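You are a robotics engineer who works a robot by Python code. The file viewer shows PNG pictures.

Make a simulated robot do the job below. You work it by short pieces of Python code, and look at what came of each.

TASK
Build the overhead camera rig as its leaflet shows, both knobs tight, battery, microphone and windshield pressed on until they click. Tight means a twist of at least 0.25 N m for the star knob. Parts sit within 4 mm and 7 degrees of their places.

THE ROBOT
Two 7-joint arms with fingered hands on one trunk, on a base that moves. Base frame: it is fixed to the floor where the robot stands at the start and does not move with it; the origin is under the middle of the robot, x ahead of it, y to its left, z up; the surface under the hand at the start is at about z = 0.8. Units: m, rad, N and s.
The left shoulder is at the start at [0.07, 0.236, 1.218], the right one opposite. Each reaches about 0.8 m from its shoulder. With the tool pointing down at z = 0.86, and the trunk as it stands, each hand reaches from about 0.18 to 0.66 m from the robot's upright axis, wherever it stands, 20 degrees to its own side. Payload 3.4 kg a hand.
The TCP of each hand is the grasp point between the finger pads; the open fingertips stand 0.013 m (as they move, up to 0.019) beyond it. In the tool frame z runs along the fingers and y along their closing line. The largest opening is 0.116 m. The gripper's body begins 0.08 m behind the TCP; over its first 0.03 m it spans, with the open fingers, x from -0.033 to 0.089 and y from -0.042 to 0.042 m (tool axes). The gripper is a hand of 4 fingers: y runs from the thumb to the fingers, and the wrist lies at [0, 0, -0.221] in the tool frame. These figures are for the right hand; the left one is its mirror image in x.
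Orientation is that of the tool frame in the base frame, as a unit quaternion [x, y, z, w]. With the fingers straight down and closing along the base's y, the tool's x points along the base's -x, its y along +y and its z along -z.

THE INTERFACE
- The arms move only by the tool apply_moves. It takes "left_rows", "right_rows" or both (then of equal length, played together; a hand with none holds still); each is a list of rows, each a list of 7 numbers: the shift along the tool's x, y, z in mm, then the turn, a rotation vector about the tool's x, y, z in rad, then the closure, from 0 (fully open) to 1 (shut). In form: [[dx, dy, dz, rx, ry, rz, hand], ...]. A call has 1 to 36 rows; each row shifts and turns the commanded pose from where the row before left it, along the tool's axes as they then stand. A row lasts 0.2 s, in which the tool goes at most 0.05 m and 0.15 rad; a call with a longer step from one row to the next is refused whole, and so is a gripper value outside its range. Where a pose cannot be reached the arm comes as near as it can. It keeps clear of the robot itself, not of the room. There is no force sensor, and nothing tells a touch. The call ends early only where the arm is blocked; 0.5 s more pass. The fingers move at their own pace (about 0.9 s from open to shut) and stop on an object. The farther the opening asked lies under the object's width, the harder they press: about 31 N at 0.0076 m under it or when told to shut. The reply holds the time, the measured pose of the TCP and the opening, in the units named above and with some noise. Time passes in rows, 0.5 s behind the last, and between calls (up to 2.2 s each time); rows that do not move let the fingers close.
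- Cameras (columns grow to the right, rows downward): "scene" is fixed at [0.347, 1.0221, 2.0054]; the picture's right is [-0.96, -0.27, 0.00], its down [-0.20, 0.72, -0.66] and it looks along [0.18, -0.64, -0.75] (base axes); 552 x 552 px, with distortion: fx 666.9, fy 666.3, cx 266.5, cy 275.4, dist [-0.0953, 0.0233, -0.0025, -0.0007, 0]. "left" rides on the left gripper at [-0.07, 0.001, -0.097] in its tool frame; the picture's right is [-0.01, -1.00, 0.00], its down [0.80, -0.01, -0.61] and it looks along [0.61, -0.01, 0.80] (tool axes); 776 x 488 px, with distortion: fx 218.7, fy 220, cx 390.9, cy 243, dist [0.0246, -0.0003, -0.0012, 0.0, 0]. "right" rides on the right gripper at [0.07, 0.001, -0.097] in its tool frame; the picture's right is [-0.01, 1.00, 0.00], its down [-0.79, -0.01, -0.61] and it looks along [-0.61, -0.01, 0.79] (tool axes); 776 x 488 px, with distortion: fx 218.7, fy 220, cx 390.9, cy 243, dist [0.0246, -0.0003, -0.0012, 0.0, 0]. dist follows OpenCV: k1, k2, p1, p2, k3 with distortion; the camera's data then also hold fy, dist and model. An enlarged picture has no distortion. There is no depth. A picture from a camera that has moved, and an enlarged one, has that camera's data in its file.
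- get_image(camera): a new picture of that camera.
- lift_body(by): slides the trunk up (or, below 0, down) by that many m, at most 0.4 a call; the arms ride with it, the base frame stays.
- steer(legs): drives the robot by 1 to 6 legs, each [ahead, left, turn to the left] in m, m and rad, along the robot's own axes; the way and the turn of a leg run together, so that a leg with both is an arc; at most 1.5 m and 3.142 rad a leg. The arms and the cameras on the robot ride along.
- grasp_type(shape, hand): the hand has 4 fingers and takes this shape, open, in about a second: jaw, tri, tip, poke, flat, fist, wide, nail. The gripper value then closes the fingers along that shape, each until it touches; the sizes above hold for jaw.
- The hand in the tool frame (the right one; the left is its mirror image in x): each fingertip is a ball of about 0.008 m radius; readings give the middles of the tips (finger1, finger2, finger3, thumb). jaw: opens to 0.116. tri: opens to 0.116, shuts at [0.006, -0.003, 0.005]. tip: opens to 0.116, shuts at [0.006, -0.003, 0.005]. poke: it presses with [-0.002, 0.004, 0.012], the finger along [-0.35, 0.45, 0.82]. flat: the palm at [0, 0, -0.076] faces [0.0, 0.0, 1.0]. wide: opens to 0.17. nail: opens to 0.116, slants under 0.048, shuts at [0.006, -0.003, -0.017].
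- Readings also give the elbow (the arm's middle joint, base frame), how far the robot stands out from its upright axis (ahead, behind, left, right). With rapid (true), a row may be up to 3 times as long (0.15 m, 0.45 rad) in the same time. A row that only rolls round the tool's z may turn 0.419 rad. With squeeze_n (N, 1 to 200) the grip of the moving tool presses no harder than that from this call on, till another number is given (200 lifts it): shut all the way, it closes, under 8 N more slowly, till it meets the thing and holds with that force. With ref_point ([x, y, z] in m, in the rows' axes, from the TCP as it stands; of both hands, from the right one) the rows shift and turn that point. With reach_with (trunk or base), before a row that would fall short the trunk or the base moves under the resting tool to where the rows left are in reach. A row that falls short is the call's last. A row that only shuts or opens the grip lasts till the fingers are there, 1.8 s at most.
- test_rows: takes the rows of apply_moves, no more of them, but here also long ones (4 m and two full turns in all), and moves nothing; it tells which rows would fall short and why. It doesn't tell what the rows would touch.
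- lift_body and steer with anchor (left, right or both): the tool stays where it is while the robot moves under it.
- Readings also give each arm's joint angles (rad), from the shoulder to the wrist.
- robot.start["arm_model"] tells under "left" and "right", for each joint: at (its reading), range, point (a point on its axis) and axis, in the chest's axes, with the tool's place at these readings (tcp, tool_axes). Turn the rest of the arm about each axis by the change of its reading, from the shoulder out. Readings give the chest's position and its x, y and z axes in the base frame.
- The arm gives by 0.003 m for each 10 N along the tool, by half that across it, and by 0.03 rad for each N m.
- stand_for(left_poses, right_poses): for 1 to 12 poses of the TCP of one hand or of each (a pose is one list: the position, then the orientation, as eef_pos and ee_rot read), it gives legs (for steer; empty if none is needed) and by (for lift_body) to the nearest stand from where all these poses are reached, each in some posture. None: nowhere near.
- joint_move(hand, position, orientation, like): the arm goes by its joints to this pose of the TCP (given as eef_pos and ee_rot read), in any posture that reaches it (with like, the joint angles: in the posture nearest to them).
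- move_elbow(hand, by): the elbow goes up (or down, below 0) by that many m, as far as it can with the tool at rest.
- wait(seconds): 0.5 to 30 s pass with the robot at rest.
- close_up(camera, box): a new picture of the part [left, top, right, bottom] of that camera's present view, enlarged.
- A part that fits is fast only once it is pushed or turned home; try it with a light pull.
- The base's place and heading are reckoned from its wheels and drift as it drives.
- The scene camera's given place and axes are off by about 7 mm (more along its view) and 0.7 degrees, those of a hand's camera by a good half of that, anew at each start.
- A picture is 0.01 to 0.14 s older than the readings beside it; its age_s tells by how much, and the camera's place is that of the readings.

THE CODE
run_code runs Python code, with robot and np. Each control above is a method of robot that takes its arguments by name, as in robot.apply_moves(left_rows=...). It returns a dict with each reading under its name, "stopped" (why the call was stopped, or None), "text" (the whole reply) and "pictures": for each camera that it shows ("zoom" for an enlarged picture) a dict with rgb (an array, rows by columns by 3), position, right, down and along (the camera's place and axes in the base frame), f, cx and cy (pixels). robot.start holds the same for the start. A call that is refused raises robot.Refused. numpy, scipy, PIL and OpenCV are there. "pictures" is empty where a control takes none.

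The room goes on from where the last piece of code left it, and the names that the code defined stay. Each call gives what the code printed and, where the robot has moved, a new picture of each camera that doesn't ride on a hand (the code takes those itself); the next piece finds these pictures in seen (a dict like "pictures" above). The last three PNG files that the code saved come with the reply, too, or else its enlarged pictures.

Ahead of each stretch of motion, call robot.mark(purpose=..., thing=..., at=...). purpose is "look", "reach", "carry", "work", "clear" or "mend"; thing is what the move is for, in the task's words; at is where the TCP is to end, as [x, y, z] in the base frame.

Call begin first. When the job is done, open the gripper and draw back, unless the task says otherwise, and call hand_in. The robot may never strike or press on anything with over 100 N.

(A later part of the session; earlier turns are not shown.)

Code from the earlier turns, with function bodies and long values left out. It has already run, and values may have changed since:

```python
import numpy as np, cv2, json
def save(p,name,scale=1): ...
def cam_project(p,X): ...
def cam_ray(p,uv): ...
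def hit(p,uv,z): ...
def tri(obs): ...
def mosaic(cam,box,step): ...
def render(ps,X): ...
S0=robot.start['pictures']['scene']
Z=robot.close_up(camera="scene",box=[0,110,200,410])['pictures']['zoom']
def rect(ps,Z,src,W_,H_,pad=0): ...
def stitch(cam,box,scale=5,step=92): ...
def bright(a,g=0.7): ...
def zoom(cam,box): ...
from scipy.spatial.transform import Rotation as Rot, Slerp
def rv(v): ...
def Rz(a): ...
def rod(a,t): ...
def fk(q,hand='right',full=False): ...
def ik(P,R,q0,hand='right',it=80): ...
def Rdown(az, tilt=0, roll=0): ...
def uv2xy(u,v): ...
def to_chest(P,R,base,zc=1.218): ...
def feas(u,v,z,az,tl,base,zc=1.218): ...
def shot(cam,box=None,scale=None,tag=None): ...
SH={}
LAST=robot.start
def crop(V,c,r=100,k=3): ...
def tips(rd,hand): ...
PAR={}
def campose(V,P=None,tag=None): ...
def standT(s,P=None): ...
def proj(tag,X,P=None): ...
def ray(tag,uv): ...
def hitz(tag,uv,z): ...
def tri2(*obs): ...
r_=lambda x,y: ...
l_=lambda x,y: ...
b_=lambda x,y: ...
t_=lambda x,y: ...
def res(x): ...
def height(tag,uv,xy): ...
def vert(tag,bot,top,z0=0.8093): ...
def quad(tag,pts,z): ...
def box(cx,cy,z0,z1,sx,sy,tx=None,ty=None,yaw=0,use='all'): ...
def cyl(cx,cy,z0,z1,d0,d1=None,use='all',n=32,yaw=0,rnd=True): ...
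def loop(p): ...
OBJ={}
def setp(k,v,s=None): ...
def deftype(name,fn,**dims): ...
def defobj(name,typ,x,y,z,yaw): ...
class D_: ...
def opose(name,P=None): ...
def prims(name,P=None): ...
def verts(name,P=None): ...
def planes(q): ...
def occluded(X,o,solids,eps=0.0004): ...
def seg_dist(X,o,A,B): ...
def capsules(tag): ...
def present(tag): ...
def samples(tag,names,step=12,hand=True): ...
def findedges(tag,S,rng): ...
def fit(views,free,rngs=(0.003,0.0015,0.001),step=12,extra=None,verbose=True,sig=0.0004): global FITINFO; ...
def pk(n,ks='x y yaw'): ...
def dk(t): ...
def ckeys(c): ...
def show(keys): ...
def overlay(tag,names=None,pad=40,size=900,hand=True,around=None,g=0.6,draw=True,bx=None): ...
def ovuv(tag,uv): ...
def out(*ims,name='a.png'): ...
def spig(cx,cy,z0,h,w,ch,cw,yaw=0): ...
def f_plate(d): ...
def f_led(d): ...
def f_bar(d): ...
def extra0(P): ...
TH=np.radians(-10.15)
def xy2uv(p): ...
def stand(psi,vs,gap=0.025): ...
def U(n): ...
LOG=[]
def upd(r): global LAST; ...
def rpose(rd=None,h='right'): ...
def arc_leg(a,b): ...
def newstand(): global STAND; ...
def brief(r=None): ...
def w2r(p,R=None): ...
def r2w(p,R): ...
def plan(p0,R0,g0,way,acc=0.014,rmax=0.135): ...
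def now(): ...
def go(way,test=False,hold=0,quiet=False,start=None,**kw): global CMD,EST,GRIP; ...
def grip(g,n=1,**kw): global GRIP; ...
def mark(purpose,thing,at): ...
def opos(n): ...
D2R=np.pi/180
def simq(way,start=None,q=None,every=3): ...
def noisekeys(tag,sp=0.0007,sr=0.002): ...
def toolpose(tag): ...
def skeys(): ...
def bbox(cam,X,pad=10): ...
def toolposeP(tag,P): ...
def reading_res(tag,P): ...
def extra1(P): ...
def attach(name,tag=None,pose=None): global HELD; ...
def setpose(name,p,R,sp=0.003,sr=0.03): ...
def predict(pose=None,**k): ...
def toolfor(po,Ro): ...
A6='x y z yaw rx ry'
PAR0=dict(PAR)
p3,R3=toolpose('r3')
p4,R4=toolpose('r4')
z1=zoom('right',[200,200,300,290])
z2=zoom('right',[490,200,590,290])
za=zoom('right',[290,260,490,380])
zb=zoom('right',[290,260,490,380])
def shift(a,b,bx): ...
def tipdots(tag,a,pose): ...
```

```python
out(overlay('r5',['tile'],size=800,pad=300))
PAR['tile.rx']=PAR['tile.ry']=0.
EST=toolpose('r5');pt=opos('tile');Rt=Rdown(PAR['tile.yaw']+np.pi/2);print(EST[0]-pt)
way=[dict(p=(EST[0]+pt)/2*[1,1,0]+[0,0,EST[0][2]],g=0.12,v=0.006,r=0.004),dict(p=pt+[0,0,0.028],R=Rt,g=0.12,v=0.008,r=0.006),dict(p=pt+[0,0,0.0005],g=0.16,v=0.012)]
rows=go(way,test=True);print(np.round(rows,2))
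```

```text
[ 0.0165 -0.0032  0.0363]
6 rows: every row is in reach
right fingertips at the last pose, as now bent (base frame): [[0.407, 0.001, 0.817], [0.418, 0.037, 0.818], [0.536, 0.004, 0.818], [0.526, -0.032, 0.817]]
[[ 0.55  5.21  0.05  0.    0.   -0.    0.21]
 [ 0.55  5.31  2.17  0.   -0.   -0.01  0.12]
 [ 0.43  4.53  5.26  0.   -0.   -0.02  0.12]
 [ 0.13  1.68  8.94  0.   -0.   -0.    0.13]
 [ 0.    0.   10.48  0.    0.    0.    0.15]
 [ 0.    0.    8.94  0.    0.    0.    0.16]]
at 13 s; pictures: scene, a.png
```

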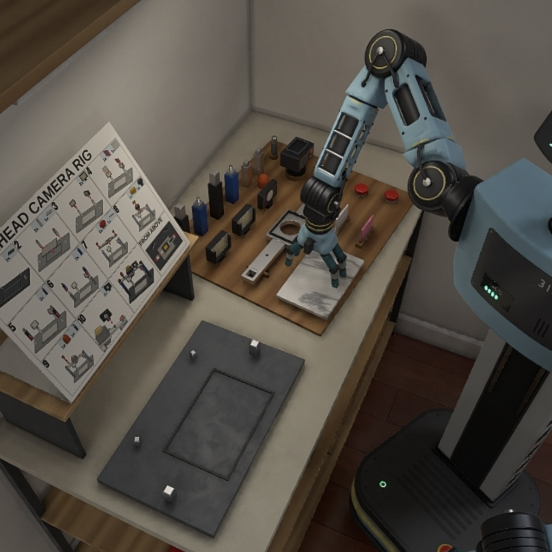

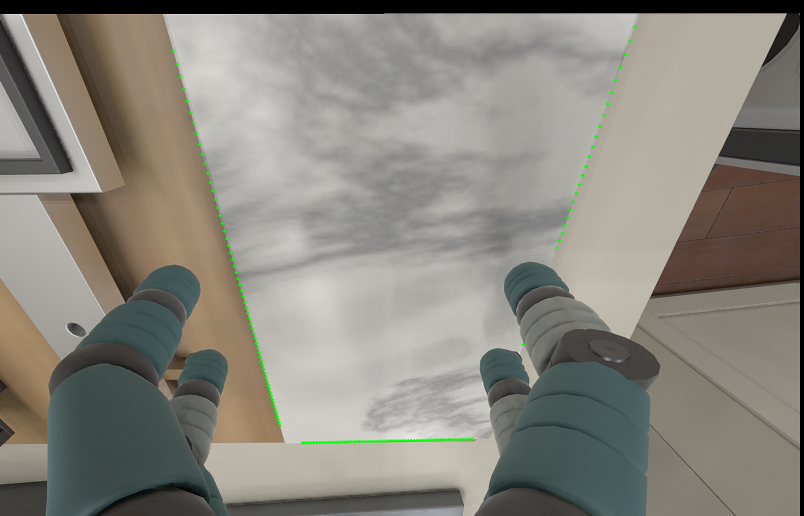

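```python
mark('mend','backdrop tile',pt)
way=[dict(p=(EST[0]+pt)/2*[1,1,0]+[0,0,EST[0][2]],g=0.12,v=0.005,r=0.004),dict(p=pt+[0,0,0.03],R=Rt,g=0.12,v=0.006,r=0.006),dict(p=pt+[0,0,0.0002],g=0.16,v=0.011)]
go(way)
def look(tag,hb,objs,held=None,sb=None,sobjs=None,hs=3,rngs=(0.003,0.0015,0.001),ss=6,pre=True,extra=None):
    global EST
    shot('right',hb,hs,'r'+tag);SH['r'+tag]['objs']=list(OBJ);v={'r'+tag:objs+([held] if held else [])};fr=noisekeys('r'+tag)
    if sb is not None:
        shot('scene',sb,ss,'s'+tag)
        if held: v['s'+tag]=[held]
    ex=lambda P:np.r_[reading_res('r'+tag,P),extra(P) if extra else []]
    if objs: fit({'r'+tag:objs},fr,extra=lambda P:reading_res('r'+tag,P),rngs=rngs,verbose=False)
    if held:
        predict(toolpose('r'+tag));fit(v,fr+pk(held,A6),extra=ex,rngs=rngs);show(pk(held,A6));attach(held,'r'+tag)
    EST=toolpose('r'+tag);print(FITINFO['blocks']);print('noise',np.round([PAR[k]*1000 for k in fr],1),'tool',EST[0])
look('6',[130,60,650,360],['plate','tile','bar','tray'],hs=2.5);print(EST[0]-pt);attach('tile','r6')
grip(0.4,squeeze_n=12)
look('7',[130,60,650,360],['plate','bar','tray'],'tile',bbox('scene',verts('tile')),hs=2.5)
```

```text
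7 rows; err mm [ 0.8 -0.7 -0.9] deg [ 0.09  0.07 -0.13]
t 14.8 pos [0.4726, 0.0029, 0.8217] q [-0.606, 0.796, 0.001, 0.0] w 0.1406 j [0.693, 2.126, -1.794, 2.33, -2.044, 0.56, 1.59] el [0.4081, -0.1415, 1.3076] base [0.0376, 0.1678, 0.909] cz 1.2186
{('r6', 'tile'): (146, 0.97), ('r6', 'bar'): (6, 1.0), ('r6', 'tray'): (3, 1.0)}
noise [-0.9 -0.3  1.1 -0.8 -0.9  0.2] tool [0.4713 0.0005 0.8225]
[ 0.0006 -0.0008  0.0001]
in hand: p [-0.6  0.8  0.1] rot [179.9   0.1 -90.1]
w 0.1319 tips [[0.0186, 0.0741, 0.0003], [-0.0191, 0.0732, -0.0005], [-0.0189, -0.0732, -0.0002], [0.0193, -0.0731, 0.0003]] pos [0.4722, 0.002, 0.8231]
fit n 260 inl 0.98 med 0.12
tile.x=470.66(0.10); tile.y=1.24(0.18); tile.z=822.43(0.21); tile.yaw=-15.46(0.07); tile.rx=0.03(0.08); tile.ry=0.04(0.11)
in hand: p [-0.8  0.2  1.6] rot [179.9   0.  -90.1]
{('r7', 'bar'): (7, 1.0), ('r7', 'tray'): (4, 1.0), ('r7', 'tile'): (121, 0.96), ('s7', 'tile'): (128, 0.98)}
noise [ 0.6 -0.1  0.6  0.4 -1.   0.1] tool [0.4706 0.0004 0.824 ]
at 16 s; pictures: scene, 214_zoom.png, 215_zoom.png, 216_zoom.png
```

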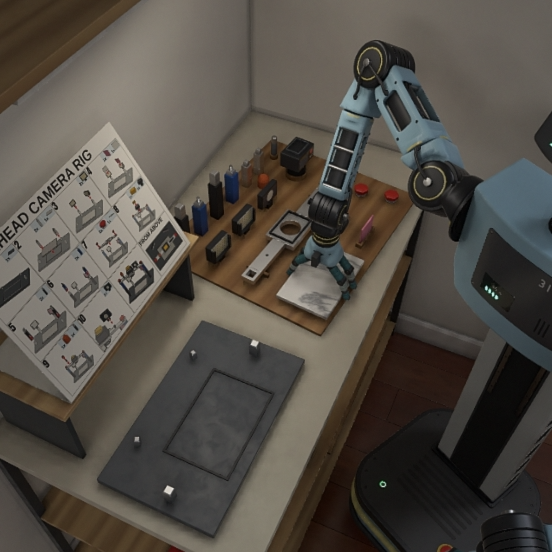

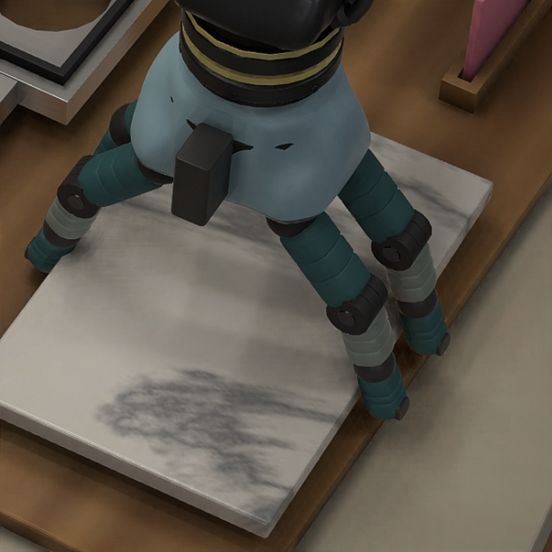

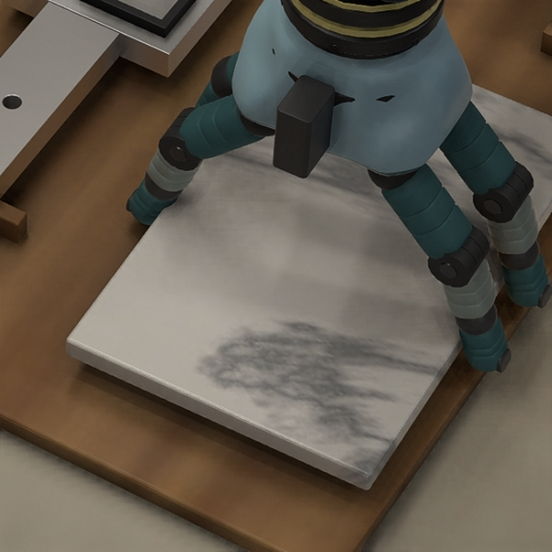

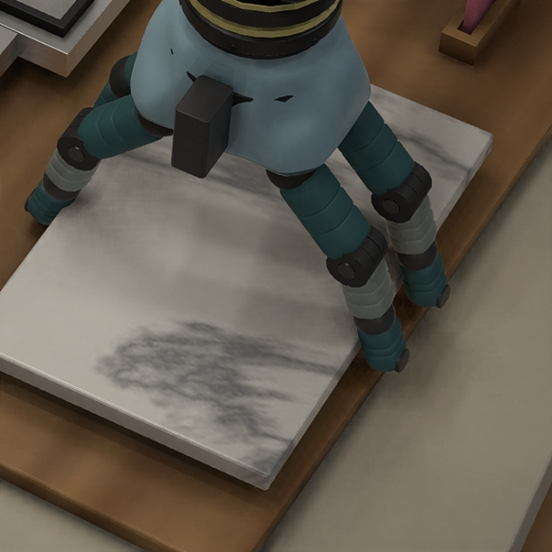

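```python
go([dict(p=EST[0]+[0,0,0.009],v=0.005)]);print(LAST['right_fingertips'])
look('8',[130,60,650,360],['plate','bar','tray'],'tile',bbox('scene',verts('tile')),hs=2.5)
out(overlay('s8',['tile'],size=500))
```

```text
2 rows; err mm [ 0.3 -0.  -3.5] deg [0.   0.02 0.04]
t 16.8 pos [0.472, 0.0027, 0.8295] q [-0.606, 0.795, 0.001, 0.0] w 0.1322 j [0.684, 2.154, -1.773, 2.351, -2.011, 0.569, 1.562] el [0.4014, -0.1407, 1.3156] base [0.0376, 0.1678, 0.909] cz 1.2186
[[0.0192, 0.073, 0.0013], [-0.0189, 0.0719, 0.001], [-0.0187, -0.0722, 0.002], [0.0194, -0.0711, 0.0006]]
fit n 256 inl 0.71 med 0.15
tile.x=468.80(0.13); tile.y=-2.74(0.20); tile.z=825.16(0.30); tile.yaw=-15.52(0.08); tile.rx=0.13(0.12); tile.ry=-0.75(0.18)
in hand: p [3.6 1.7 4.7] rot [-179.8    0.9  -90.1]
{('r8', 'bar'): (16, 1.0), ('r8', 'tray'): (3, 1.0), ('r8', 'tile'): (113, 0.56), ('s8', 'tile'): (124, 0.69)}
noise [ 1.3 -0.8 -0.4  0.2  0.5 -0.2] tool [0.4714 0.0002 0.8298]
at 17 s; pictures: scene, a.png
```

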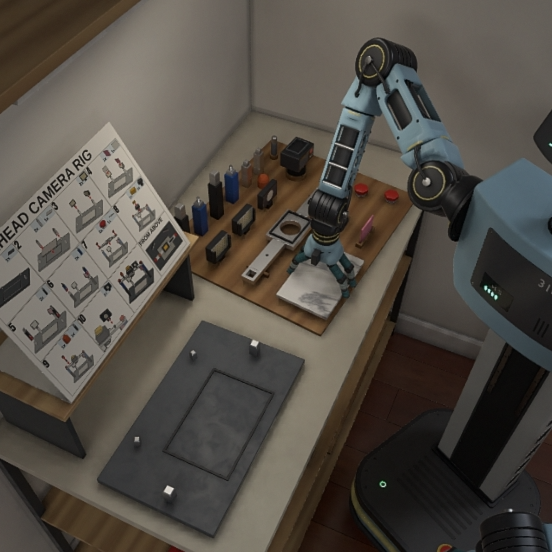

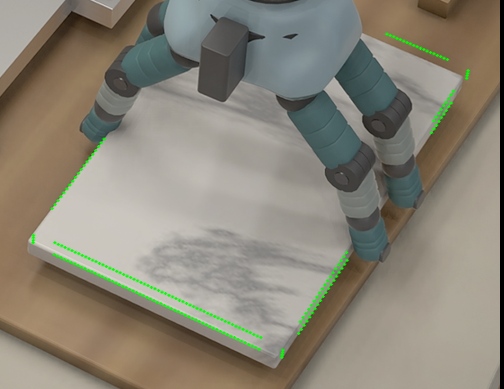

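```python
setpose('tile',np.array([0.47066,0.00124,0.82243]),Rz(-15.46*D2R))
fit({'r8':['bar','tray','tile'],'s8':['tile']},noisekeys('r8')+pk('tile',A6),extra=lambda P:reading_res('r8',P),rngs=(0.002,0.0015,0.001));show(pk('tile',A6));print(FITINFO['blocks']);attach('tile','r8');print(toolpose('r8')[0])
shot('right',[200,190,300,300],6,'r8a');shot('right',[490,190,590,300],6,'r8b')
out(tipdots('s8',overlay('s8',['tile'],size=700),toolpose('r8')),tipdots('r8a',overlay('r8a',['tile'],size=500,bx=[0,0,600,660],hand=False),toolpose('r8a')),tipdots('r8b',overlay('r8b',['tile'],size=500,bx=[0,0,600,660],hand=False),toolpose('r8b')))
print(LAST['text'])
```

```text
fit n 257 inl 1.0 med 0.11
tile.x=470.69(0.10); tile.y=1.22(0.17); tile.z=823.23(0.21); tile.yaw=-15.59(0.07); tile.rx=-0.30(0.07); tile.ry=-1.10(0.12)
{('r8', 'bar'): (16, 1.0), ('r8', 'tray'): (3, 1.0), ('r8', 'tile'): (116, 0.99), ('s8', 'tile'): (122, 1.0)}
in hand: p [-1.   0.4  6.9] rot [179.9   1.3 -89.9]
[0.4709 0.0001 0.8301]
t: 16.8
left_eef_pos: [0.1416, 0.7374, 1.0837]
left_ee_rot: [-0.439, 0.898, -0.001, -0.001]
left_gripper_width: 0.1158
left_shape: jaw
left_fingertips: [[-0.0189, 0.0659, 0.0046], [0.0196, 0.066, 0.005], [0.0194, -0.0665, 0.0051], [-0.0191, -0.0665, 0.0051]]
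left_joint angles: [1.522, 0.855, -1.236, 1.541, -1.614, 1.868, -0.897]
left_elbow: [-0.1337, 0.6401, 1.2176]
right_eef_pos: [0.472, 0.0027, 0.8295]
right_ee_rot: [-0.606, 0.795, 0.001, 0.0]
right_gripper_width: 0.1322
right_shape: wide
right_fingertips: [[0.0192, 0.073, 0.0013], [-0.0189, 0.0719, 0.001], [-0.0187, -0.0722, 0.002], [0.0194, -0.0711, 0.0006]]
right_joint angles: [0.684, 2.154, -1.773, 2.351, -2.011, 0.569, 1.562]
right_elbow: [0.4014, -0.1407, 1.3156]
right joints allow a turn about the tool's z of: [1.745, -5.76]
trunk travel left (down, up): [-0.725, 0.215]
robot x, y, heading: [0.0376, 0.1678, 0.909]
stands out: [0.613, 0.263, 0.496, 0.542]
chest position: [0.0352, 0.166, 1.2186]
chest axes: [[0.6138, 0.7894, -0.0017], [-0.7894, 0.6138, 0.0009], [0.0018, 0.0008, 1.0]]
at 17 s; pictures: a.png
```

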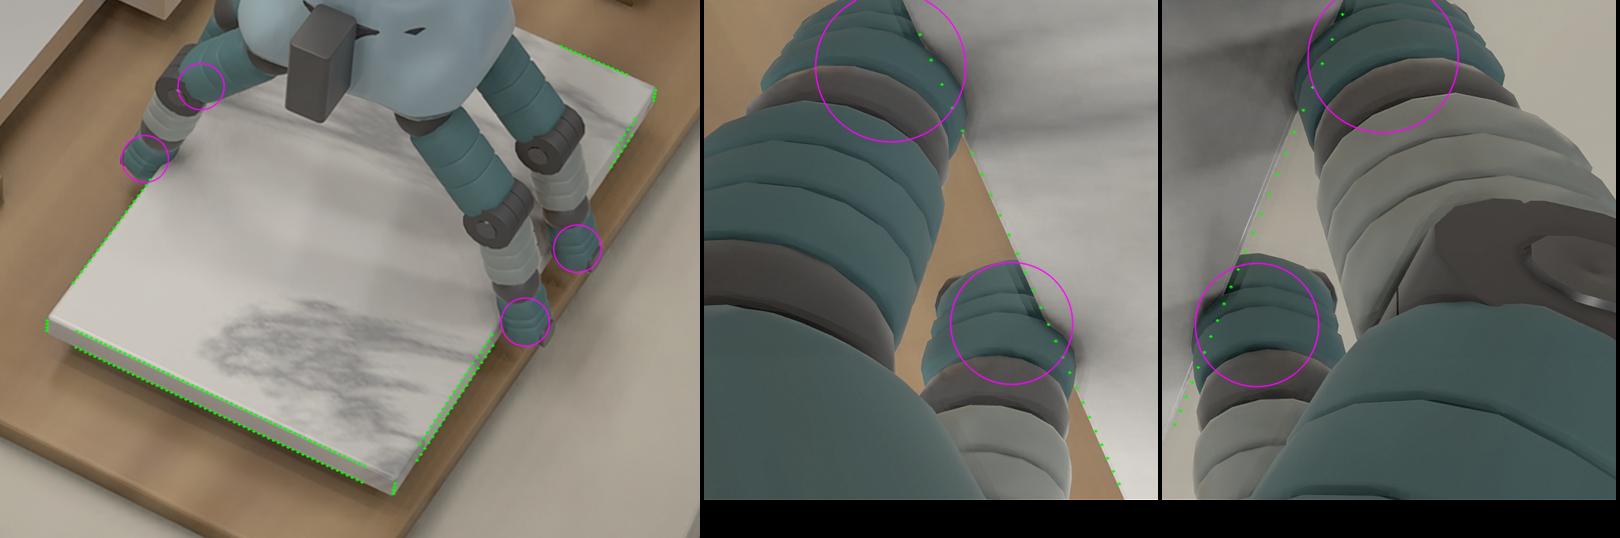

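```python
EST=toolpose('r8');pt=np.array([0.4707,0.0012,0.8224]);Rt=Rdown(-15.55*D2R+np.pi/2)
# the commanded pose lies about 2 mm above the measured one (load)
d=EST[1].T@(pt+[0,0,-0.0012]-(EST[0]+[0,0,0.002]))*1000;print(d)
rows=[[0,0,0,0,0,0,0.17],[d[0]/2,d[1]/2,d[2]/2,0,0,0,0.17],[d[0]/2,d[1]/2,d[2]/2,0,0,0,0.17],[0,0,0,0,0,0,0.17]]
upd(robot.apply_moves(right_rows=rows));GRIP=0.17;brief()
grip(0.45,squeeze_n=25)
HELD=('tile',np.array([0,0,0.001]),Rot.from_euler('xyz',[180,0,-90],degrees=True).as_matrix());EST=None
look('9',[130,60,650,360],['plate','bar','tray'],'tile',bbox('scene',verts('tile')),hs=2.5,rngs=(0.005,0.003,0.0015,0.001))
go([dict(p=EST[0]+[0,0,0.012],v=0.005)]);print(LAST['right_fingertips'])
look('10',[130,60,650,360],['plate','bar','tray'],'tile',bbox('scene',verts('tile')),hs=2.5,rngs=(0.005,0.003,0.0015,0.001))
out(overlay('s10',['tile'],size=500))
```

```text
[-0.9573  0.4043 10.9333]
t 18.4 pos [0.471, 0.0047, 0.8194] q [-0.606, 0.796, 0.001, 0.0] w 0.1412 j [0.695, 2.115, -1.796, 2.33, -2.054, 0.564, 1.606] el [0.4106, -0.1385, 1.3042] base [0.0376, 0.1678, 0.909] cz 1.2187
w 0.1354 tips [[0.0189, 0.0727, -0.001], [-0.0189, 0.0734, 0.0002], [-0.0194, -0.0734, -0.0003], [0.0192, -0.0721, 0.0002]] pos [0.4723, 0.0034, 0.822]
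fit n 249 inl 0.98 med 0.09
tile.x=470.72(0.10); tile.y=1.05(0.19); tile.z=822.32(0.23); tile.yaw=-15.56(0.07); tile.rx=0.03(0.08); tile.ry=-0.02(0.12)
in hand: p [0.7 0.1 0.7] rot [179.9   0.1 -89.9]
{('r9', 'bar'): (3, 1.0), ('r9', 'tray'): (4, 0.75), ('r9', 'tile'): (117, 0.96), ('s9', 'tile'): (125, 0.98)}
noise [ 0.1 -0.7  0.3  0.1 -0.4  0.9] tool [0.471  0.0017 0.8231]
3 rows; err mm [-1.3 -0.3  4.9] deg [ 0.23  0.57 -0.09]
t 20.5 pos [0.4708, 0.0036, 0.84] q [-0.606, 0.796, 0.006, -0.002] w 0.1018 j [0.67, 2.18, -1.737, 2.361, -1.934, 0.574, 1.504] el [0.3958, -0.1393, 1.3208] base [0.0378, 0.1678, 0.909] cz 1.2189
[[0.0195, 0.0528, 0.0065], [-0.0186, 0.0516, 0.0075], [-0.0192, -0.058, 0.0055], [0.0194, -0.0583, 0.0053]]
fit n 269 inl 0.33 med 0.37
tile.x=470.70(0.46); tile.y=4.30(0.28); tile.z=841.21(1.03); tile.yaw=-15.31(0.32); tile.rx=-0.22(0.54); tile.ry=1.60(0.45)
in hand: p [-1.9  0.3 -0.5] rot [179.1  -0.8 -90.2]
{('r10', 'plate'): (10, 1.0), ('r10', 'bar'): (32, 1.0), ('r10', 'tray'): (2, 1.0), ('r10', 'tile'): (79, 0.06), ('s10', 'tile'): (146, 0.18)}
noise [ 0.4 -1.5 -0.1  0.1 -0.4  0.5] tool [0.4704 0.0024 0.8407]
at 21 s; pictures: scene, a.png
```

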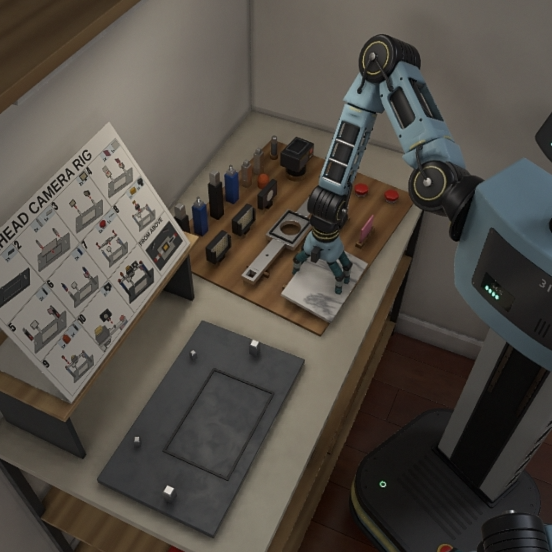

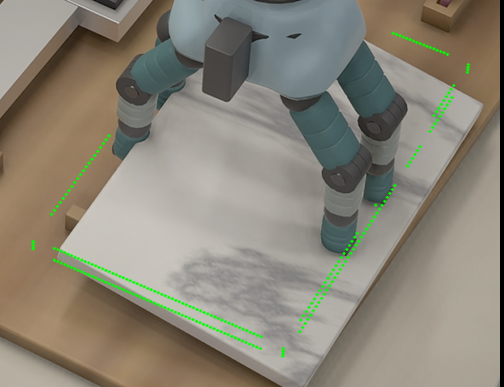

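```python
setpose('tile',np.array([0.452,0.006,0.8224]),Rz(-15.5*D2R),sp=0.01,sr=0.05)
shot('scene',bbox('scene',verts('tile'),22),6,'s10')
shot('right',[60,0,776,400],2.5,'r10b')
fit({'r10b':['bar','plate'],},noisekeys('r10b'),extra=lambda P:reading_res('r10b',P))
fit({'r10b':['bar','plate','tile'],'s10':['tile']},noisekeys('r10b')+pk('tile',A6),extra=lambda P:reading_res('r10b',P),rngs=(0.008,0.005,0.003,0.0015,0.001));show(pk('tile',A6));print(FITINFO['blocks']);attach('tile','r10b');print(toolpose('r10b')[0])
out(overlay('s10',['tile'],size=900,pad=100),overlay('r10b',['tile'],size=900,pad=300))
for r in LOG[-8:]: print(r['t'],r['right_gripper_width'],np.array(r['right_fingertips'])[:,1:].ravel(),r['right_eef_pos'])
```

```text
fit n 109 inl 1.0 med 0.24
fit n 390 inl 0.94 med 0.25
tile.x=460.26(0.08); tile.y=4.18(0.13); tile.z=826.46(0.17); tile.yaw=-15.06(0.06); tile.rx=-2.84(0.08); tile.ry=-9.11(0.14)
{('r10b', 'bar'): (97, 1.0), ('r10b', 'plate'): (9, 1.0), ('r10b', 'tile'): (106, 0.97), ('s10', 'tile'): (178, 0.88)}
in hand: p [ 1.1  9.8 14.5] rot [179.4  10.2 -90.5]
[0.4702 0.0025 0.8409]
11.8 0.1161 [ 0.072   0.0003  0.0714  0.0016 -0.0693  0.0016 -0.0691  0.0017] [0.4887, -0.0009, 0.8586]
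12.8 0.1084 [ 0.0621  0.0055  0.0611  0.0046 -0.0615  0.0051 -0.061   0.0055] [0.4882, -0.0006, 0.8583]
14.8 0.1406 [ 0.0787 -0.0036  0.0801 -0.0039 -0.0786 -0.0022 -0.0808 -0.0035] [0.4726, 0.0029, 0.8217]
15.9 0.1319 [ 0.0741  0.0003  0.0732 -0.0005 -0.0732 -0.0002 -0.0731  0.0003] [0.4722, 0.002, 0.8231]
16.8 0.1322 [ 0.073   0.0013  0.0719  0.001  -0.0722  0.002  -0.0711  0.0006] [0.472, 0.0027, 0.8295]
18.4 0.1412 [ 0.0777 -0.0032  0.0775 -0.0031 -0.0785 -0.0036 -0.0782 -0.0029] [0.471, 0.0047, 0.8194]
19.4 0.1354 [ 0.0727 -0.001   0.0734  0.0002 -0.0734 -0.0003 -0.0721  0.0002] [0.4723, 0.0034, 0.822]
20.5 0.1018 [ 0.0528  0.0065  0.0516  0.0075 -0.058   0.0055 -0.0583  0.0053] [0.4708, 0.0036, 0.84]
at 21 s; pictures: a.png
```

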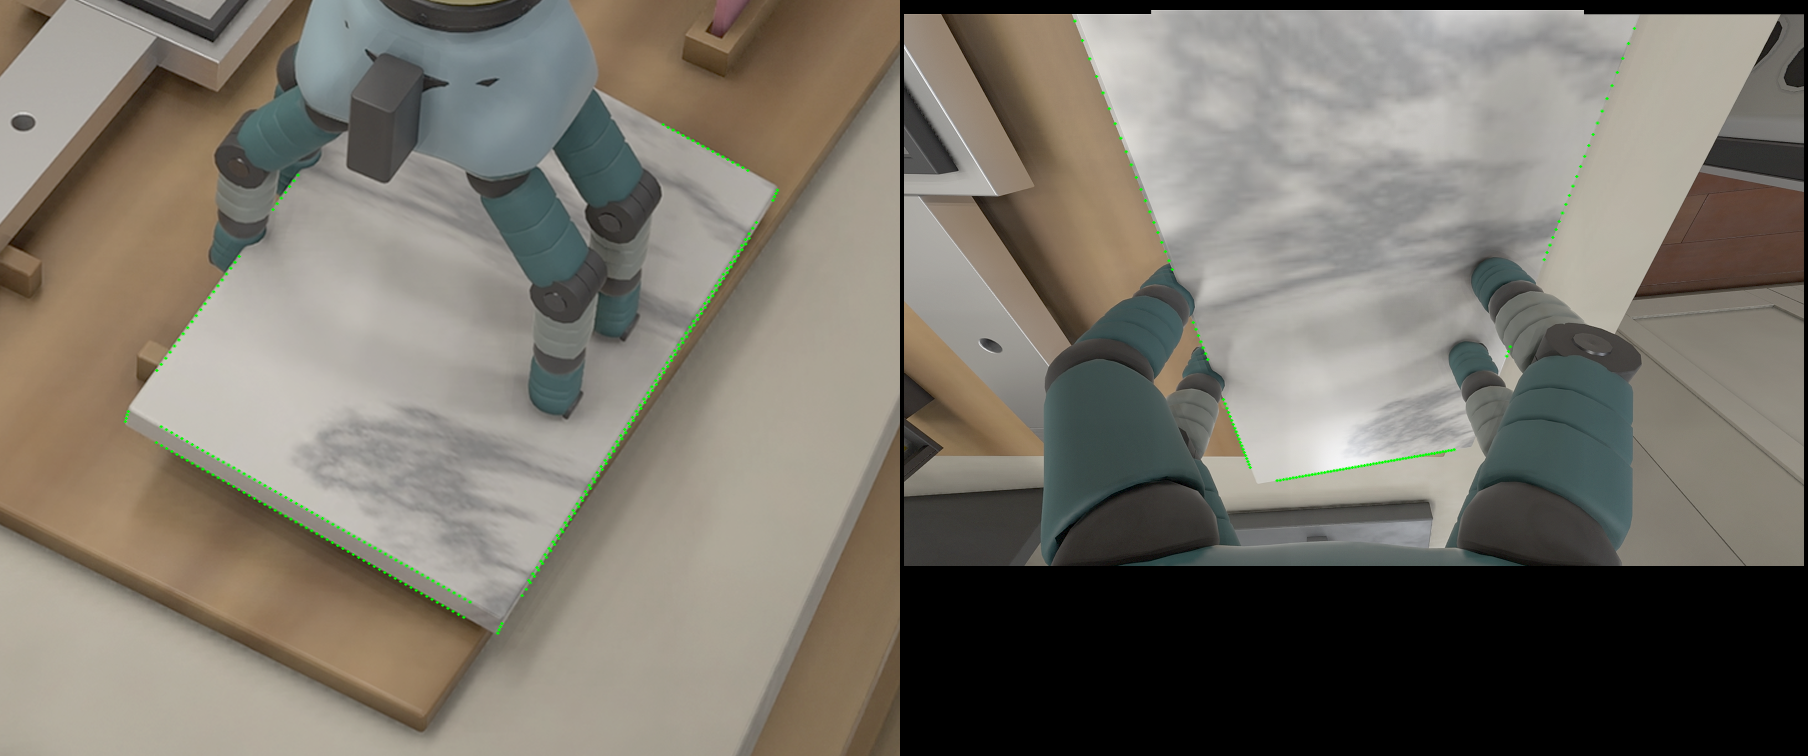

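```python
def fingerview(tag,rtag,k=7):
    # rectify the scene picture onto the plane of the two fingers that face it
    p,R=toolpose(rtag);ys=np.arange(-95,95,1/k)/1000;zs=np.arange(-60,22,1/k)/1000
    Y,Z=np.meshgrid(ys,zs);X=p+(np.stack([-0.019+0*Y,Y,Z],-1)@R.T);u=proj(tag,X.reshape(-1,3)).reshape(Y.shape+(2,)).astype(np.float32)
    a=cv2.remap(bright(SH[tag]['rgb'],0.55),u[...,0],u[...,1],cv2.INTER_CUBIC)
    for tp in np.array(SH[rtag]['rd']['right_fingertips'])[1:3]: cv2.circle(a,(int((tp[1]+.095)*1000*k),int((tp[2]+.06)*1000*k)),8*k,(255,0,255),1)
    return a
a=[fingerview(s,r,4) for s,r in (('s3','r3'),('s4','r4'),('s7','r7'),('s8','r8'),('s9','r9'),('s5','r5'))]
out(np.vstack([np.hstack(a[:2]),np.hstack(a[2:4]),np.hstack(a[4:])]))
```

```text
at 21 s; pictures: a.png
```

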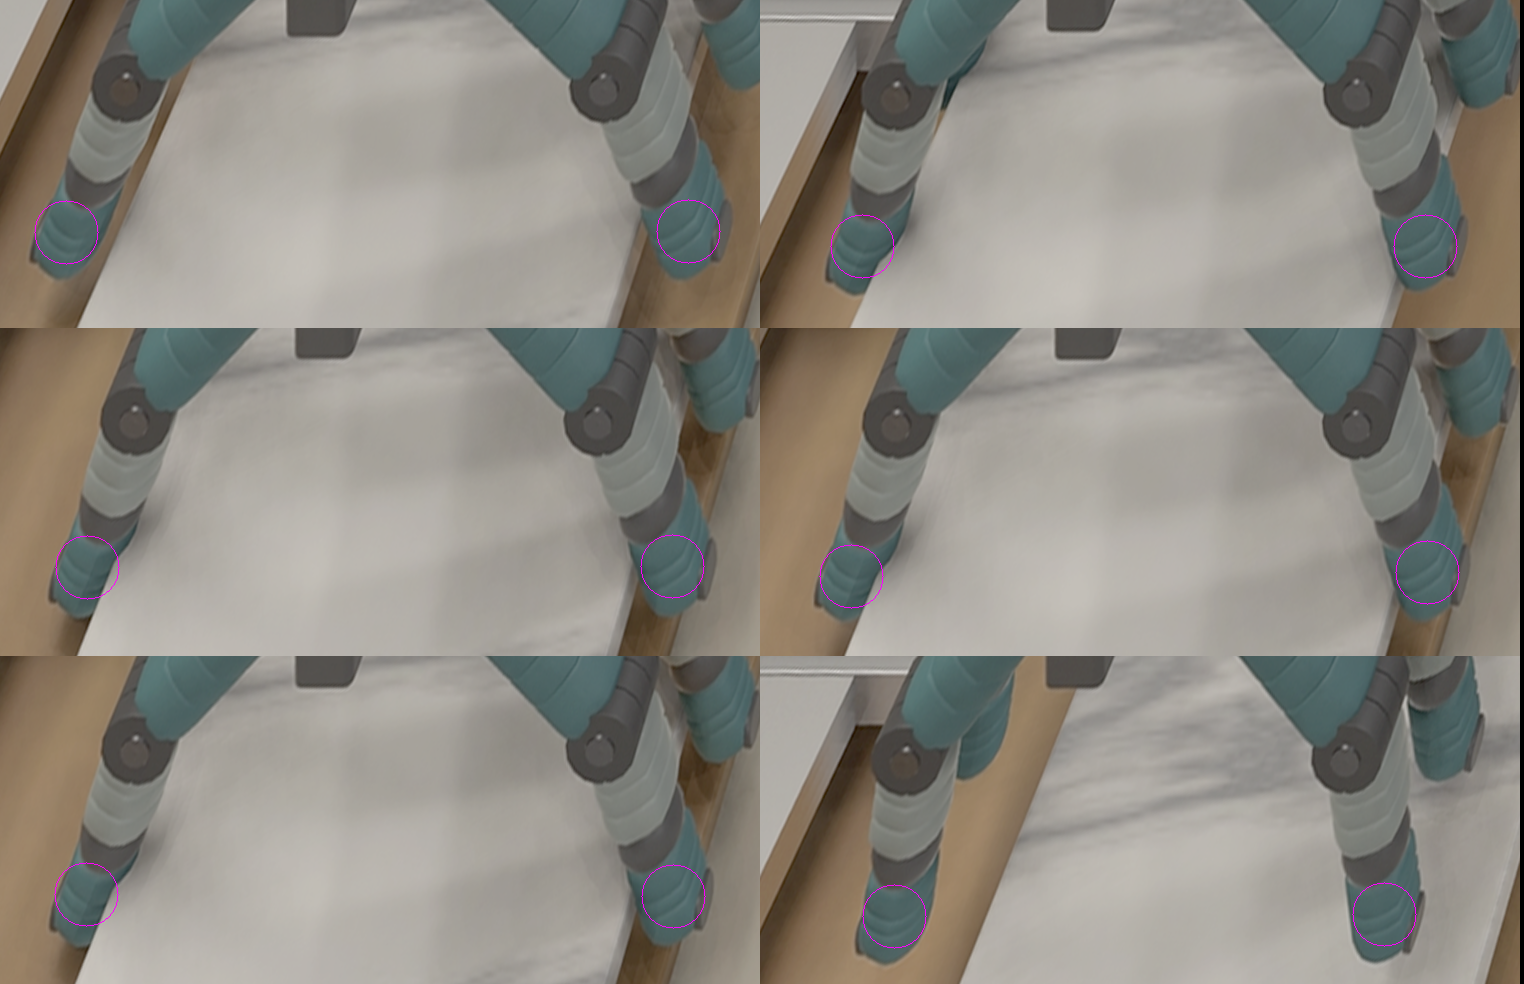

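```python
mark('clear','backdrop tile',toolpose('r10b')[0]+[0,0,0.06])
rows=[[0,-1.5,-3,0,0,0,0.45],[0,-1.5,-3,0,0,0,0.45],[0,-1,-3,0,0,0,0.42],[0,0,-5,0,0,0,0.38],[0,0,-12,0,0,0,0.34],[0,0,-18,0,0,0,0.32],[0,0,-16,0,0,0,0.32]]
upd(robot.apply_moves(right_rows=rows,squeeze_n=200));GRIP=0.32;EST=None;HELD=None;brief()
setpose('tile',np.array([0.458,0.004,0.8224]),Rz(-15.2*D2R),sp=0.01,sr=0.05)
shot('scene',bbox('scene',verts('tile'),12),5,'s11')
shot('right',[130,0,650,330],2.5,'r11')
fit({'r11':['bar','plate','tile'],'s11':['tile']},noisekeys('r11')+pk('tile',A6),extra=lambda P:reading_res('r11',P),rngs=(0.008,0.005,0.003,0.0015,0.001));show(pk('tile',A6));print(FITINFO['blocks'])
out(overlay('s11',['tile'],size=600,pad=100))
```

```text
t 22.6 pos [0.4753, 0.002, 0.8925] q [-0.605, 0.796, 0.0, 0.001] w 0.1159 j [0.677, 2.391, -1.616, 2.468, -1.705, 0.649, 1.307] el [0.3575, -0.1406, 1.3613] base [0.0376, 0.1678, 0.909] cz 1.2173
fit n 519 inl 0.6 med 0.18
tile.x=458.36(0.34); tile.y=5.28(0.16); tile.z=822.67(0.30); tile.yaw=-13.73(0.18); tile.rx=0.01(0.18); tile.ry=0.03(0.21)
{('r11', 'bar'): (190, 0.99), ('r11', 'plate'): (33, 1.0), ('r11', 'tile'): (132, 0.21), ('s11', 'tile'): (164, 0.31)}
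at 23 s; pictures: scene, a.png
```

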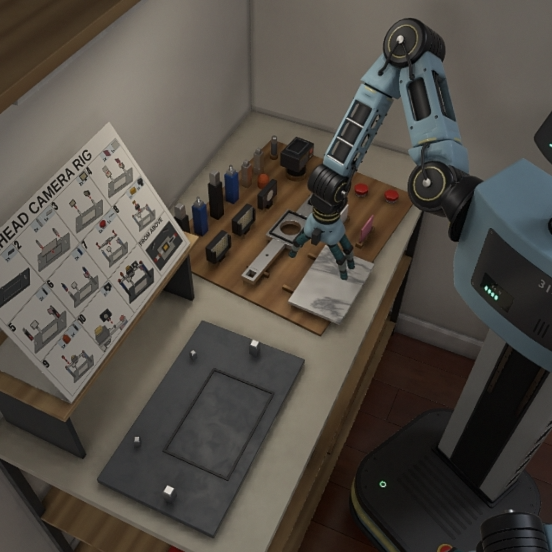

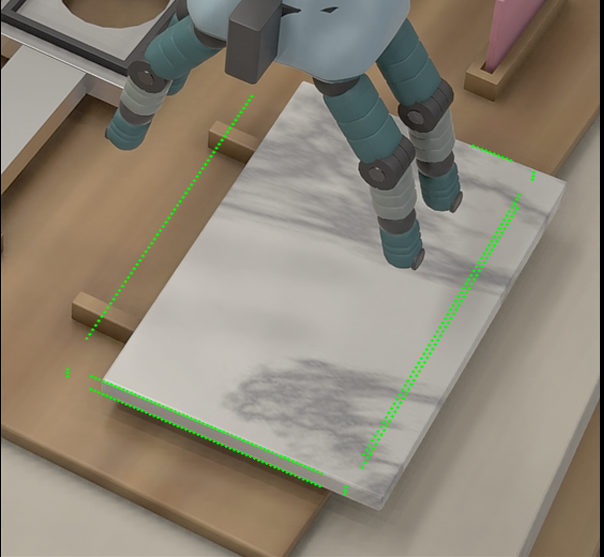

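```python
setpose('tile',np.array([0.442,0.008,0.8224]),Rz(-15.0*D2R),sp=0.01,sr=0.05)
fit({'r11':['bar','plate','tile'],'s11':['tile']},noisekeys('r11')+pk('tile',A6),extra=lambda P:reading_res('r11',P),rngs=(0.006,0.004,0.003,0.0015,0.001));show(pk('tile',A6));print(FITINFO['blocks'])
a=overlay('s11',['tile'],size=600,pad=100)
def loc(n,X): R,p=opose(n);return (np.atleast_2d(X)-p)@R
print(loc('tile',hitz('r11',[(0,0)],0.82)))
c0=np.array([PAR0['tile.x'],PAR0['tile.y'],PAR0['tile.z']]);print('orig centre in tile frame',loc('tile',c0))
out(a,overlay('r11',['tile'],size=800,pad=400))
EST=toolpose('r11')
r=upd(robot.grasp_type(shape='tri',hand='right'));GRIP=0;print(r['right_fingertips'],r['right_gripper_width'])
```

```text
fit n 509 inl 0.99 med 0.16
tile.x=442.86(0.08); tile.y=9.07(0.14); tile.z=822.51(0.21); tile.yaw=-13.66(0.06); tile.rx=0.13(0.10); tile.ry=0.11(0.14)
{('r11', 'bar'): (190, 0.99), ('r11', 'plate'): (33, 1.0), ('r11', 'tile'): (118, 0.98), ('s11', 'tile'): (168, 0.99)}
[[ 0.1628 -0.106  -0.0019]]
orig centre in tile frame [[ 0.0459 -0.0007  0.0002]]
[[0.0192, 0.065, 0.0055], [-0.0195, 0.0646, 0.0043], [-0.019, -0.0654, 0.0047], [0.019, -0.066, 0.0041]] 0.1158
at 23 s; pictures: scene, a.png
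```

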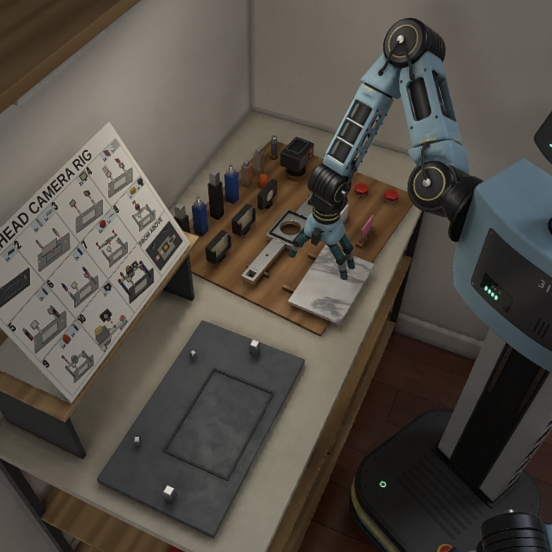

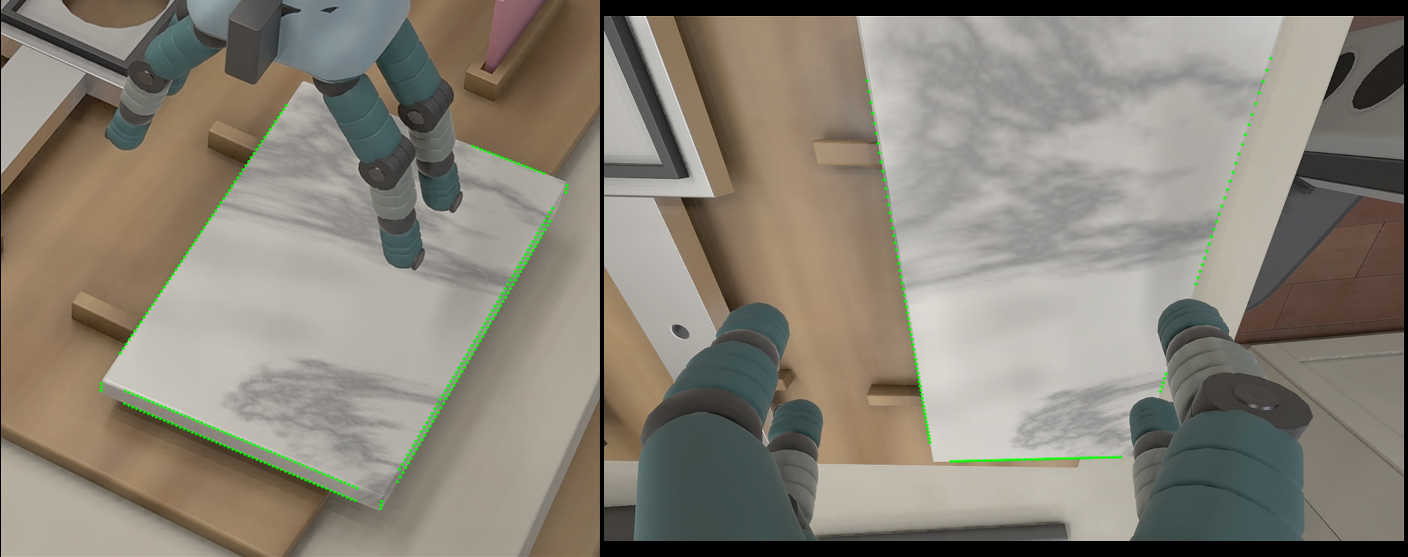

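```python
for k in ('rx','ry'): PAR['tile.'+k]=0.
def Rgrip(face_az,tilt,cam='far'):
    return Rdown(face_az+np.pi,-tilt) if cam=='far' else Rdown(face_az,tilt)
pp=opos('post2');yaw=-17.15*D2R;Rg=Rgrip(yaw,24*D2R)
way=[dict(p=[0.60,-0.17,0.985],R=Rgrip(yaw-0.5,14*D2R),g=0.45,r=0.08),dict(p=pp+[-0.005,0,0.118],R=Rg,g=0.68)]
simq(way);rows=go(way+[dict(p=pp+[0,0,0.055])],test=True)
```

```text
3 [ 0.504 -0.04   0.914] [ 0.67  2.46 -1.57  2.38 -1.55  0.7   0.87] el [ 0.34 -0.14  1.37] 0.0
6 [ 0.55  -0.102  0.948] [ 0.72  2.53 -1.55  2.21 -1.43  0.78  0.24] el [ 0.32 -0.14  1.37] 0.0
9 [ 0.599 -0.164  0.97 ] [ 0.84  2.52 -1.58  2.   -1.43  0.85 -0.33] el [ 0.31 -0.16  1.35] 0.0
12 [ 0.678 -0.242  0.95 ] [ 1.04  2.34 -1.74  1.56 -1.37  0.74 -0.95] el [ 0.34 -0.18  1.3 ] 0.0001
15 [ 0.728 -0.288  0.927] [ 1.29  2.17 -1.89  1.17 -1.24  0.73 -1.44] el [ 0.37 -0.18  1.24] 0.0
16 rows: every row is in reach
right fingertips at the last pose, as now bent (base frame): [[0.735, -0.353, 0.867], [0.702, -0.343, 0.851], [0.74, -0.217, 0.852], [0.773, -0.227, 0.867]]
at 23 s; pictures: scene
```

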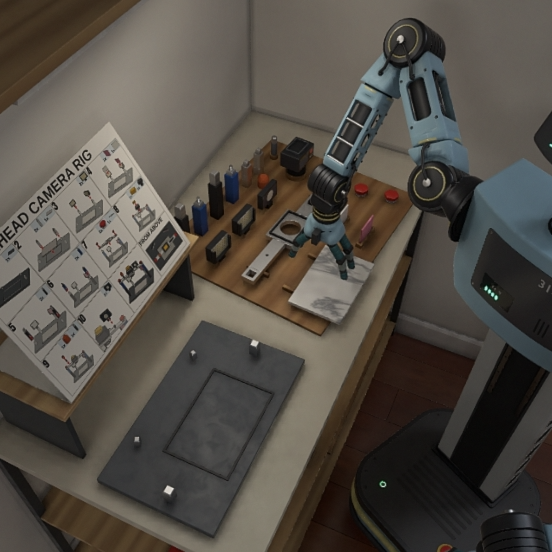

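```python
mark('reach','light post',pp+[0,0,0.056])
way=[dict(p=[0.60,-0.17,0.995],R=Rgrip(yaw-0.5,14*D2R),g=0.45,r=0.08),dict(p=pp+[-0.012,0.003,0.145],R=Rg,g=0.68)]
go(way);print(LAST['right_fingertips'])
shot('right',[130,0,650,400],2.5,'r12')
shot('scene',bbox('scene',np.r_[verts('post1'),verts('blue1'),[now()[0]+[0,0,0.1]]]),6,'s12')
out(overlay('r12',size=1000),overlay('s12',[],size=700))
```

```text
15 rows; err mm [ 0.4  0.8 -0.5] deg [-0.   -0.05 -0.14]
t 27.0 pos [0.7235, -0.281, 0.9536] q [0.967, -0.146, 0.206, 0.031] w 0.0359 j [1.271, 2.246, -1.792, 1.246, -1.297, 0.794, -1.407] el [0.3556, -0.1773, 1.2565] base [0.0376, 0.1679, 0.909] cz 1.2162
[[0.019, 0.0253, 0.0053], [-0.0186, 0.0242, 0.0048], [-0.0187, -0.0244, 0.0044], [0.0192, -0.0264, 0.0046]]
at 27 s; pictures: scene, a.png
```

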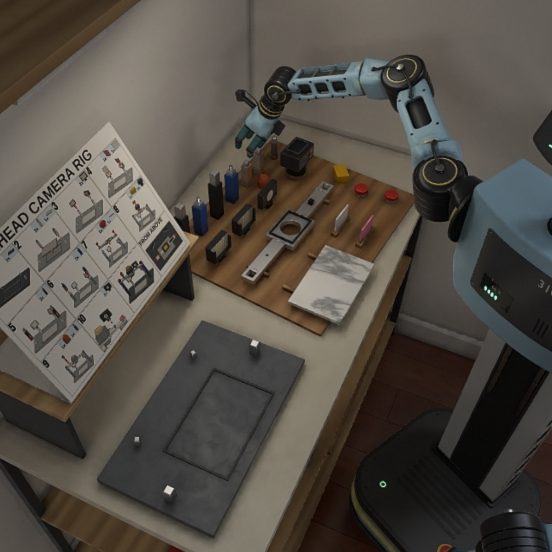

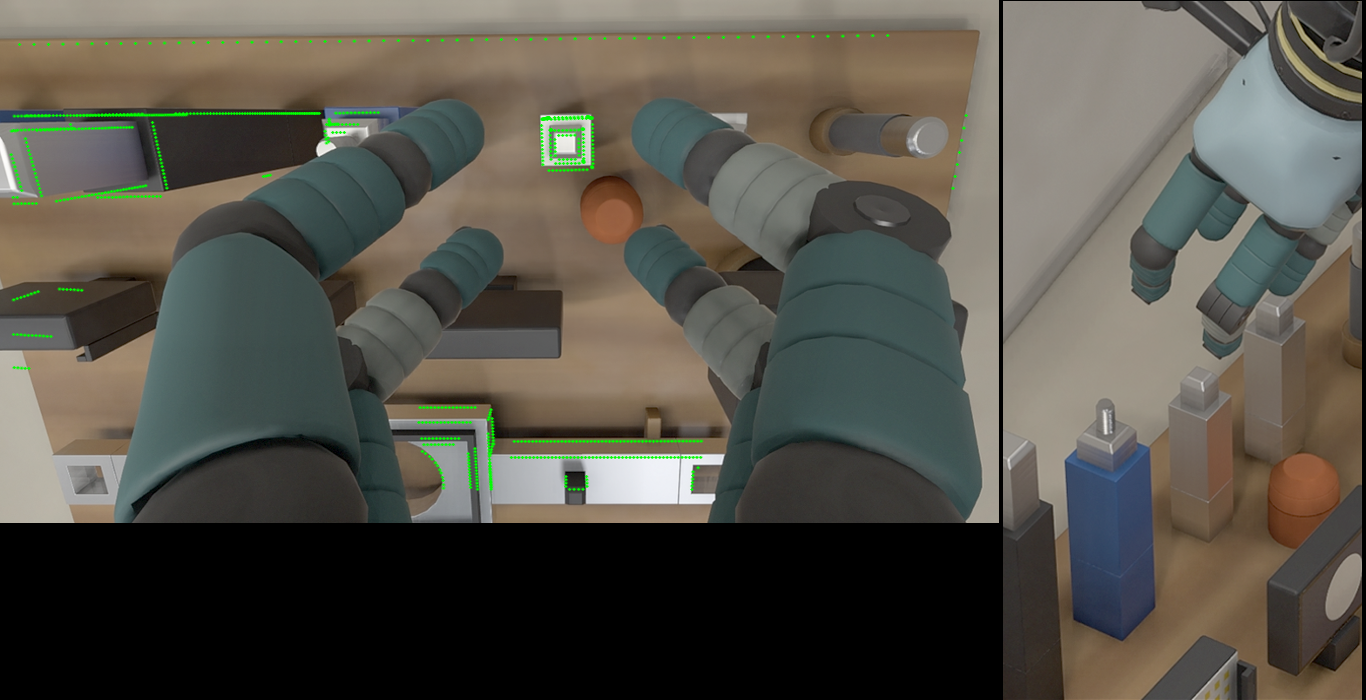

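```python
fit({'r12':['post2','bar','tray','black1','blue1']},noisekeys('r12'),extra=lambda P:reading_res('r12',P));show(noisekeys('r12'));print(FITINFO['blocks'])
overlay('r12',size=1000)
p,R=toolpose('r12')
def onplane(tag,uv,x):
    o,D=ray(tag,ovuv(tag,uv));o=(o-p)@R;D=D[0]@R;return o+D*(x-o[0])/D[0]
for n,uv,x in (('hub',(881,210),0.028),('dip',(722,165),0.019),('tip',(672,138),0.019),('tpip',(250,265),0.019),('tdip',(393,168),0.019),('ttip',(445,138),0.019)): print(n,onplane('r12',uv,x))
def toolmodel(gap):
    """capsules of the hand in the tool frame for a fingertip gap"""
    out=[];ty=gap/2+0.008;tz=0.005 if gap<=0.116 else 0.005-(gap-0.116)*0.35
    B=np.array([0.022,-0.082]);T=np.array([ty,tz]);d=np.linalg.norm(T-B);u=(T-B)/d;h=np.sqrt(max(LF**2-d*d/4,0));E=(B+T)/2+h*np.array([u[1],-u[0]])
    for x in (0.019,-0.019):
        for s in (1,-1): out+=[((x,s*T[0],T[1]),(x,s*E[0],E[1]),0.0085),((x,s*E[0],E[1]),(x,s*B[0],B[1]),0.0105)]
    for x in (0.013,-0.013):
        for y in (0.022,0,-0.022): out.append(((x,y,-0.096),(x,y*0.6,-0.2),0.02))
    out+=[((0.074,0.004,-0.1),(0.074,-0.004,-0.1),0.018),((0.074,0,-0.105),(0.03,0,-0.135),0.012),((-0.04,0,-0.125),(-0.04,0,-0.15),0.013)]
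    return out
LF=0.0495
print(toolmodel(0.035)[0],toolmodel(0.108)[0])
```

```text
fit n 357 inl 0.93 med 0.23
nr12.0=0.02(0.04); nr12.1=-0.01(0.03); nr12.2=0.09(0.02); nr12.3=-1.56(0.14); nr12.4=-0.04(0.19); nr12.5=0.75(0.13)
{('r12', 'post2'): (84, 0.95), ('r12', 'bar'): (92, 1.0), ('r12', 'tray'): (66, 1.0), ('r12', 'black1'): (102, 0.81), ('r12', 'blue1'): (13, 0.92)}
hub [ 0.028   0.0476 -0.0373]
dip [ 0.019   0.0333 -0.0083]
tip [0.019  0.0251 0.0041]
tpip [ 0.019  -0.0485 -0.0387]
tdip [ 0.019  -0.0348 -0.0087]
ttip [ 0.019  -0.0268  0.0048]
((0.019, np.float64(0.025500000000000002), np.float64(0.005)), (0.019, np.float64(0.0472880716321088), np.float64(-0.03944693391623426)), 0.0085) ((0.019, np.float64(0.062), np.float64(0.005)), (0.019, np.float64(0.05342054448335173), np.float64(-0.04375082504981689)), 0.0085)
at 27 s; pictures: none, as the robot has not moved
```

```python
ZT=PAR['tray.z']
print('cam top');quad('T0',[(806,240),(692,195),(790,97),(896,138)],0.9285);Q=hitz('T0',[(806,240)],0.9285)[0];print(height('T0',(804,311),Q))
print('rim');quad('T0',[(803,205),(722,167),(793,103),(868,133)],0.9345)
X=tri2(('sT1',(587,377)),('r12',ovuv('r12',(562,357))));print('mon',X);quad('sT1',[(512,456),(487,447),(564,368),(587,377)],X[2]);Q=hitz('sT1',[(512,456)],X[2])[0];print(height('sT1',(511,524),Q))
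print('wind',tri2(('sT1',(517,353)),('r12',ovuv('r12',(616,215)))),'mic',tri2(('sT1',(571,157)),('r12',ovuv('r12',(928,136)))))
print('bat');quad('sT1',[(865,299),(929,295),(946,345),(879,350)],0.8335);print(hitz('r0',[(680,528),(775,473),(825,547)],0.8335))
print('riser',tri2(('sT1',(195,660)),r_(1360,1160)),hitz('sT1',[(170,978)],0.801),tri2(('sT1',(152,697)),r_(1448,1200)))
S0['cam']='scene';Z['cam']='scene';Z['stand']=0;SH['Z']=Z
c=tri2(('sT1',(152,697)),r_(1448,1200));print(xy2uv(c),xy2uv(hitz('Z',[(182,540)],c[2])[0]))
o,D=ray('Z',[(252,25)]);n=Rz(TH)@[0,1,0];X=o+D[0]*((c-o)@n)/(D[0]@n);print('leaf top',X,xy2uv(X))
```

```text
cam top
 c [ 0.6074 -0.329   0.9285] len [0.0558 0.0806 0.0529 0.0802] ang [ -17.1 -108.   162.6   74. ]
0.8901124064422572
rim
 c [ 0.6081 -0.3315  0.9345] len [0.042  0.0543 0.0376 0.0571] ang [ -22.  -110.7  161.7   73.7]
mon [ 0.6421 -0.2568  0.8713]
 c [ 0.6594 -0.2248  0.8713] len [0.0142 0.0721 0.0137 0.0714] ang [ -12.9 -108.1  164.3   72.4]
0.8246736908792602
wind [ 0.6909 -0.2995  0.8413] mic [ 0.6932 -0.4234  0.8778]
bat
 c [ 0.4972 -0.3884  0.8335] len [0.0353 0.042  0.0365 0.0426] ang [-159.3  112.8   21.7  -68.9]
[[ 0.4908 -0.4133  0.8335]
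 [ 0.4687 -0.3646  0.8335]
 [ 0.4996 -0.3547  0.8335]]
riser [0.7246 0.0984 0.9904] [[0.7436 0.1219 0.801 ]] [0.732  0.1322 1.0019]
[0.6973 0.2591] [0.6989 0.6796]
leaf top [0.8814 0.1055 1.2619] [0.849  0.2591]
at 27 s; pictures: none, as the robot has not moved
```

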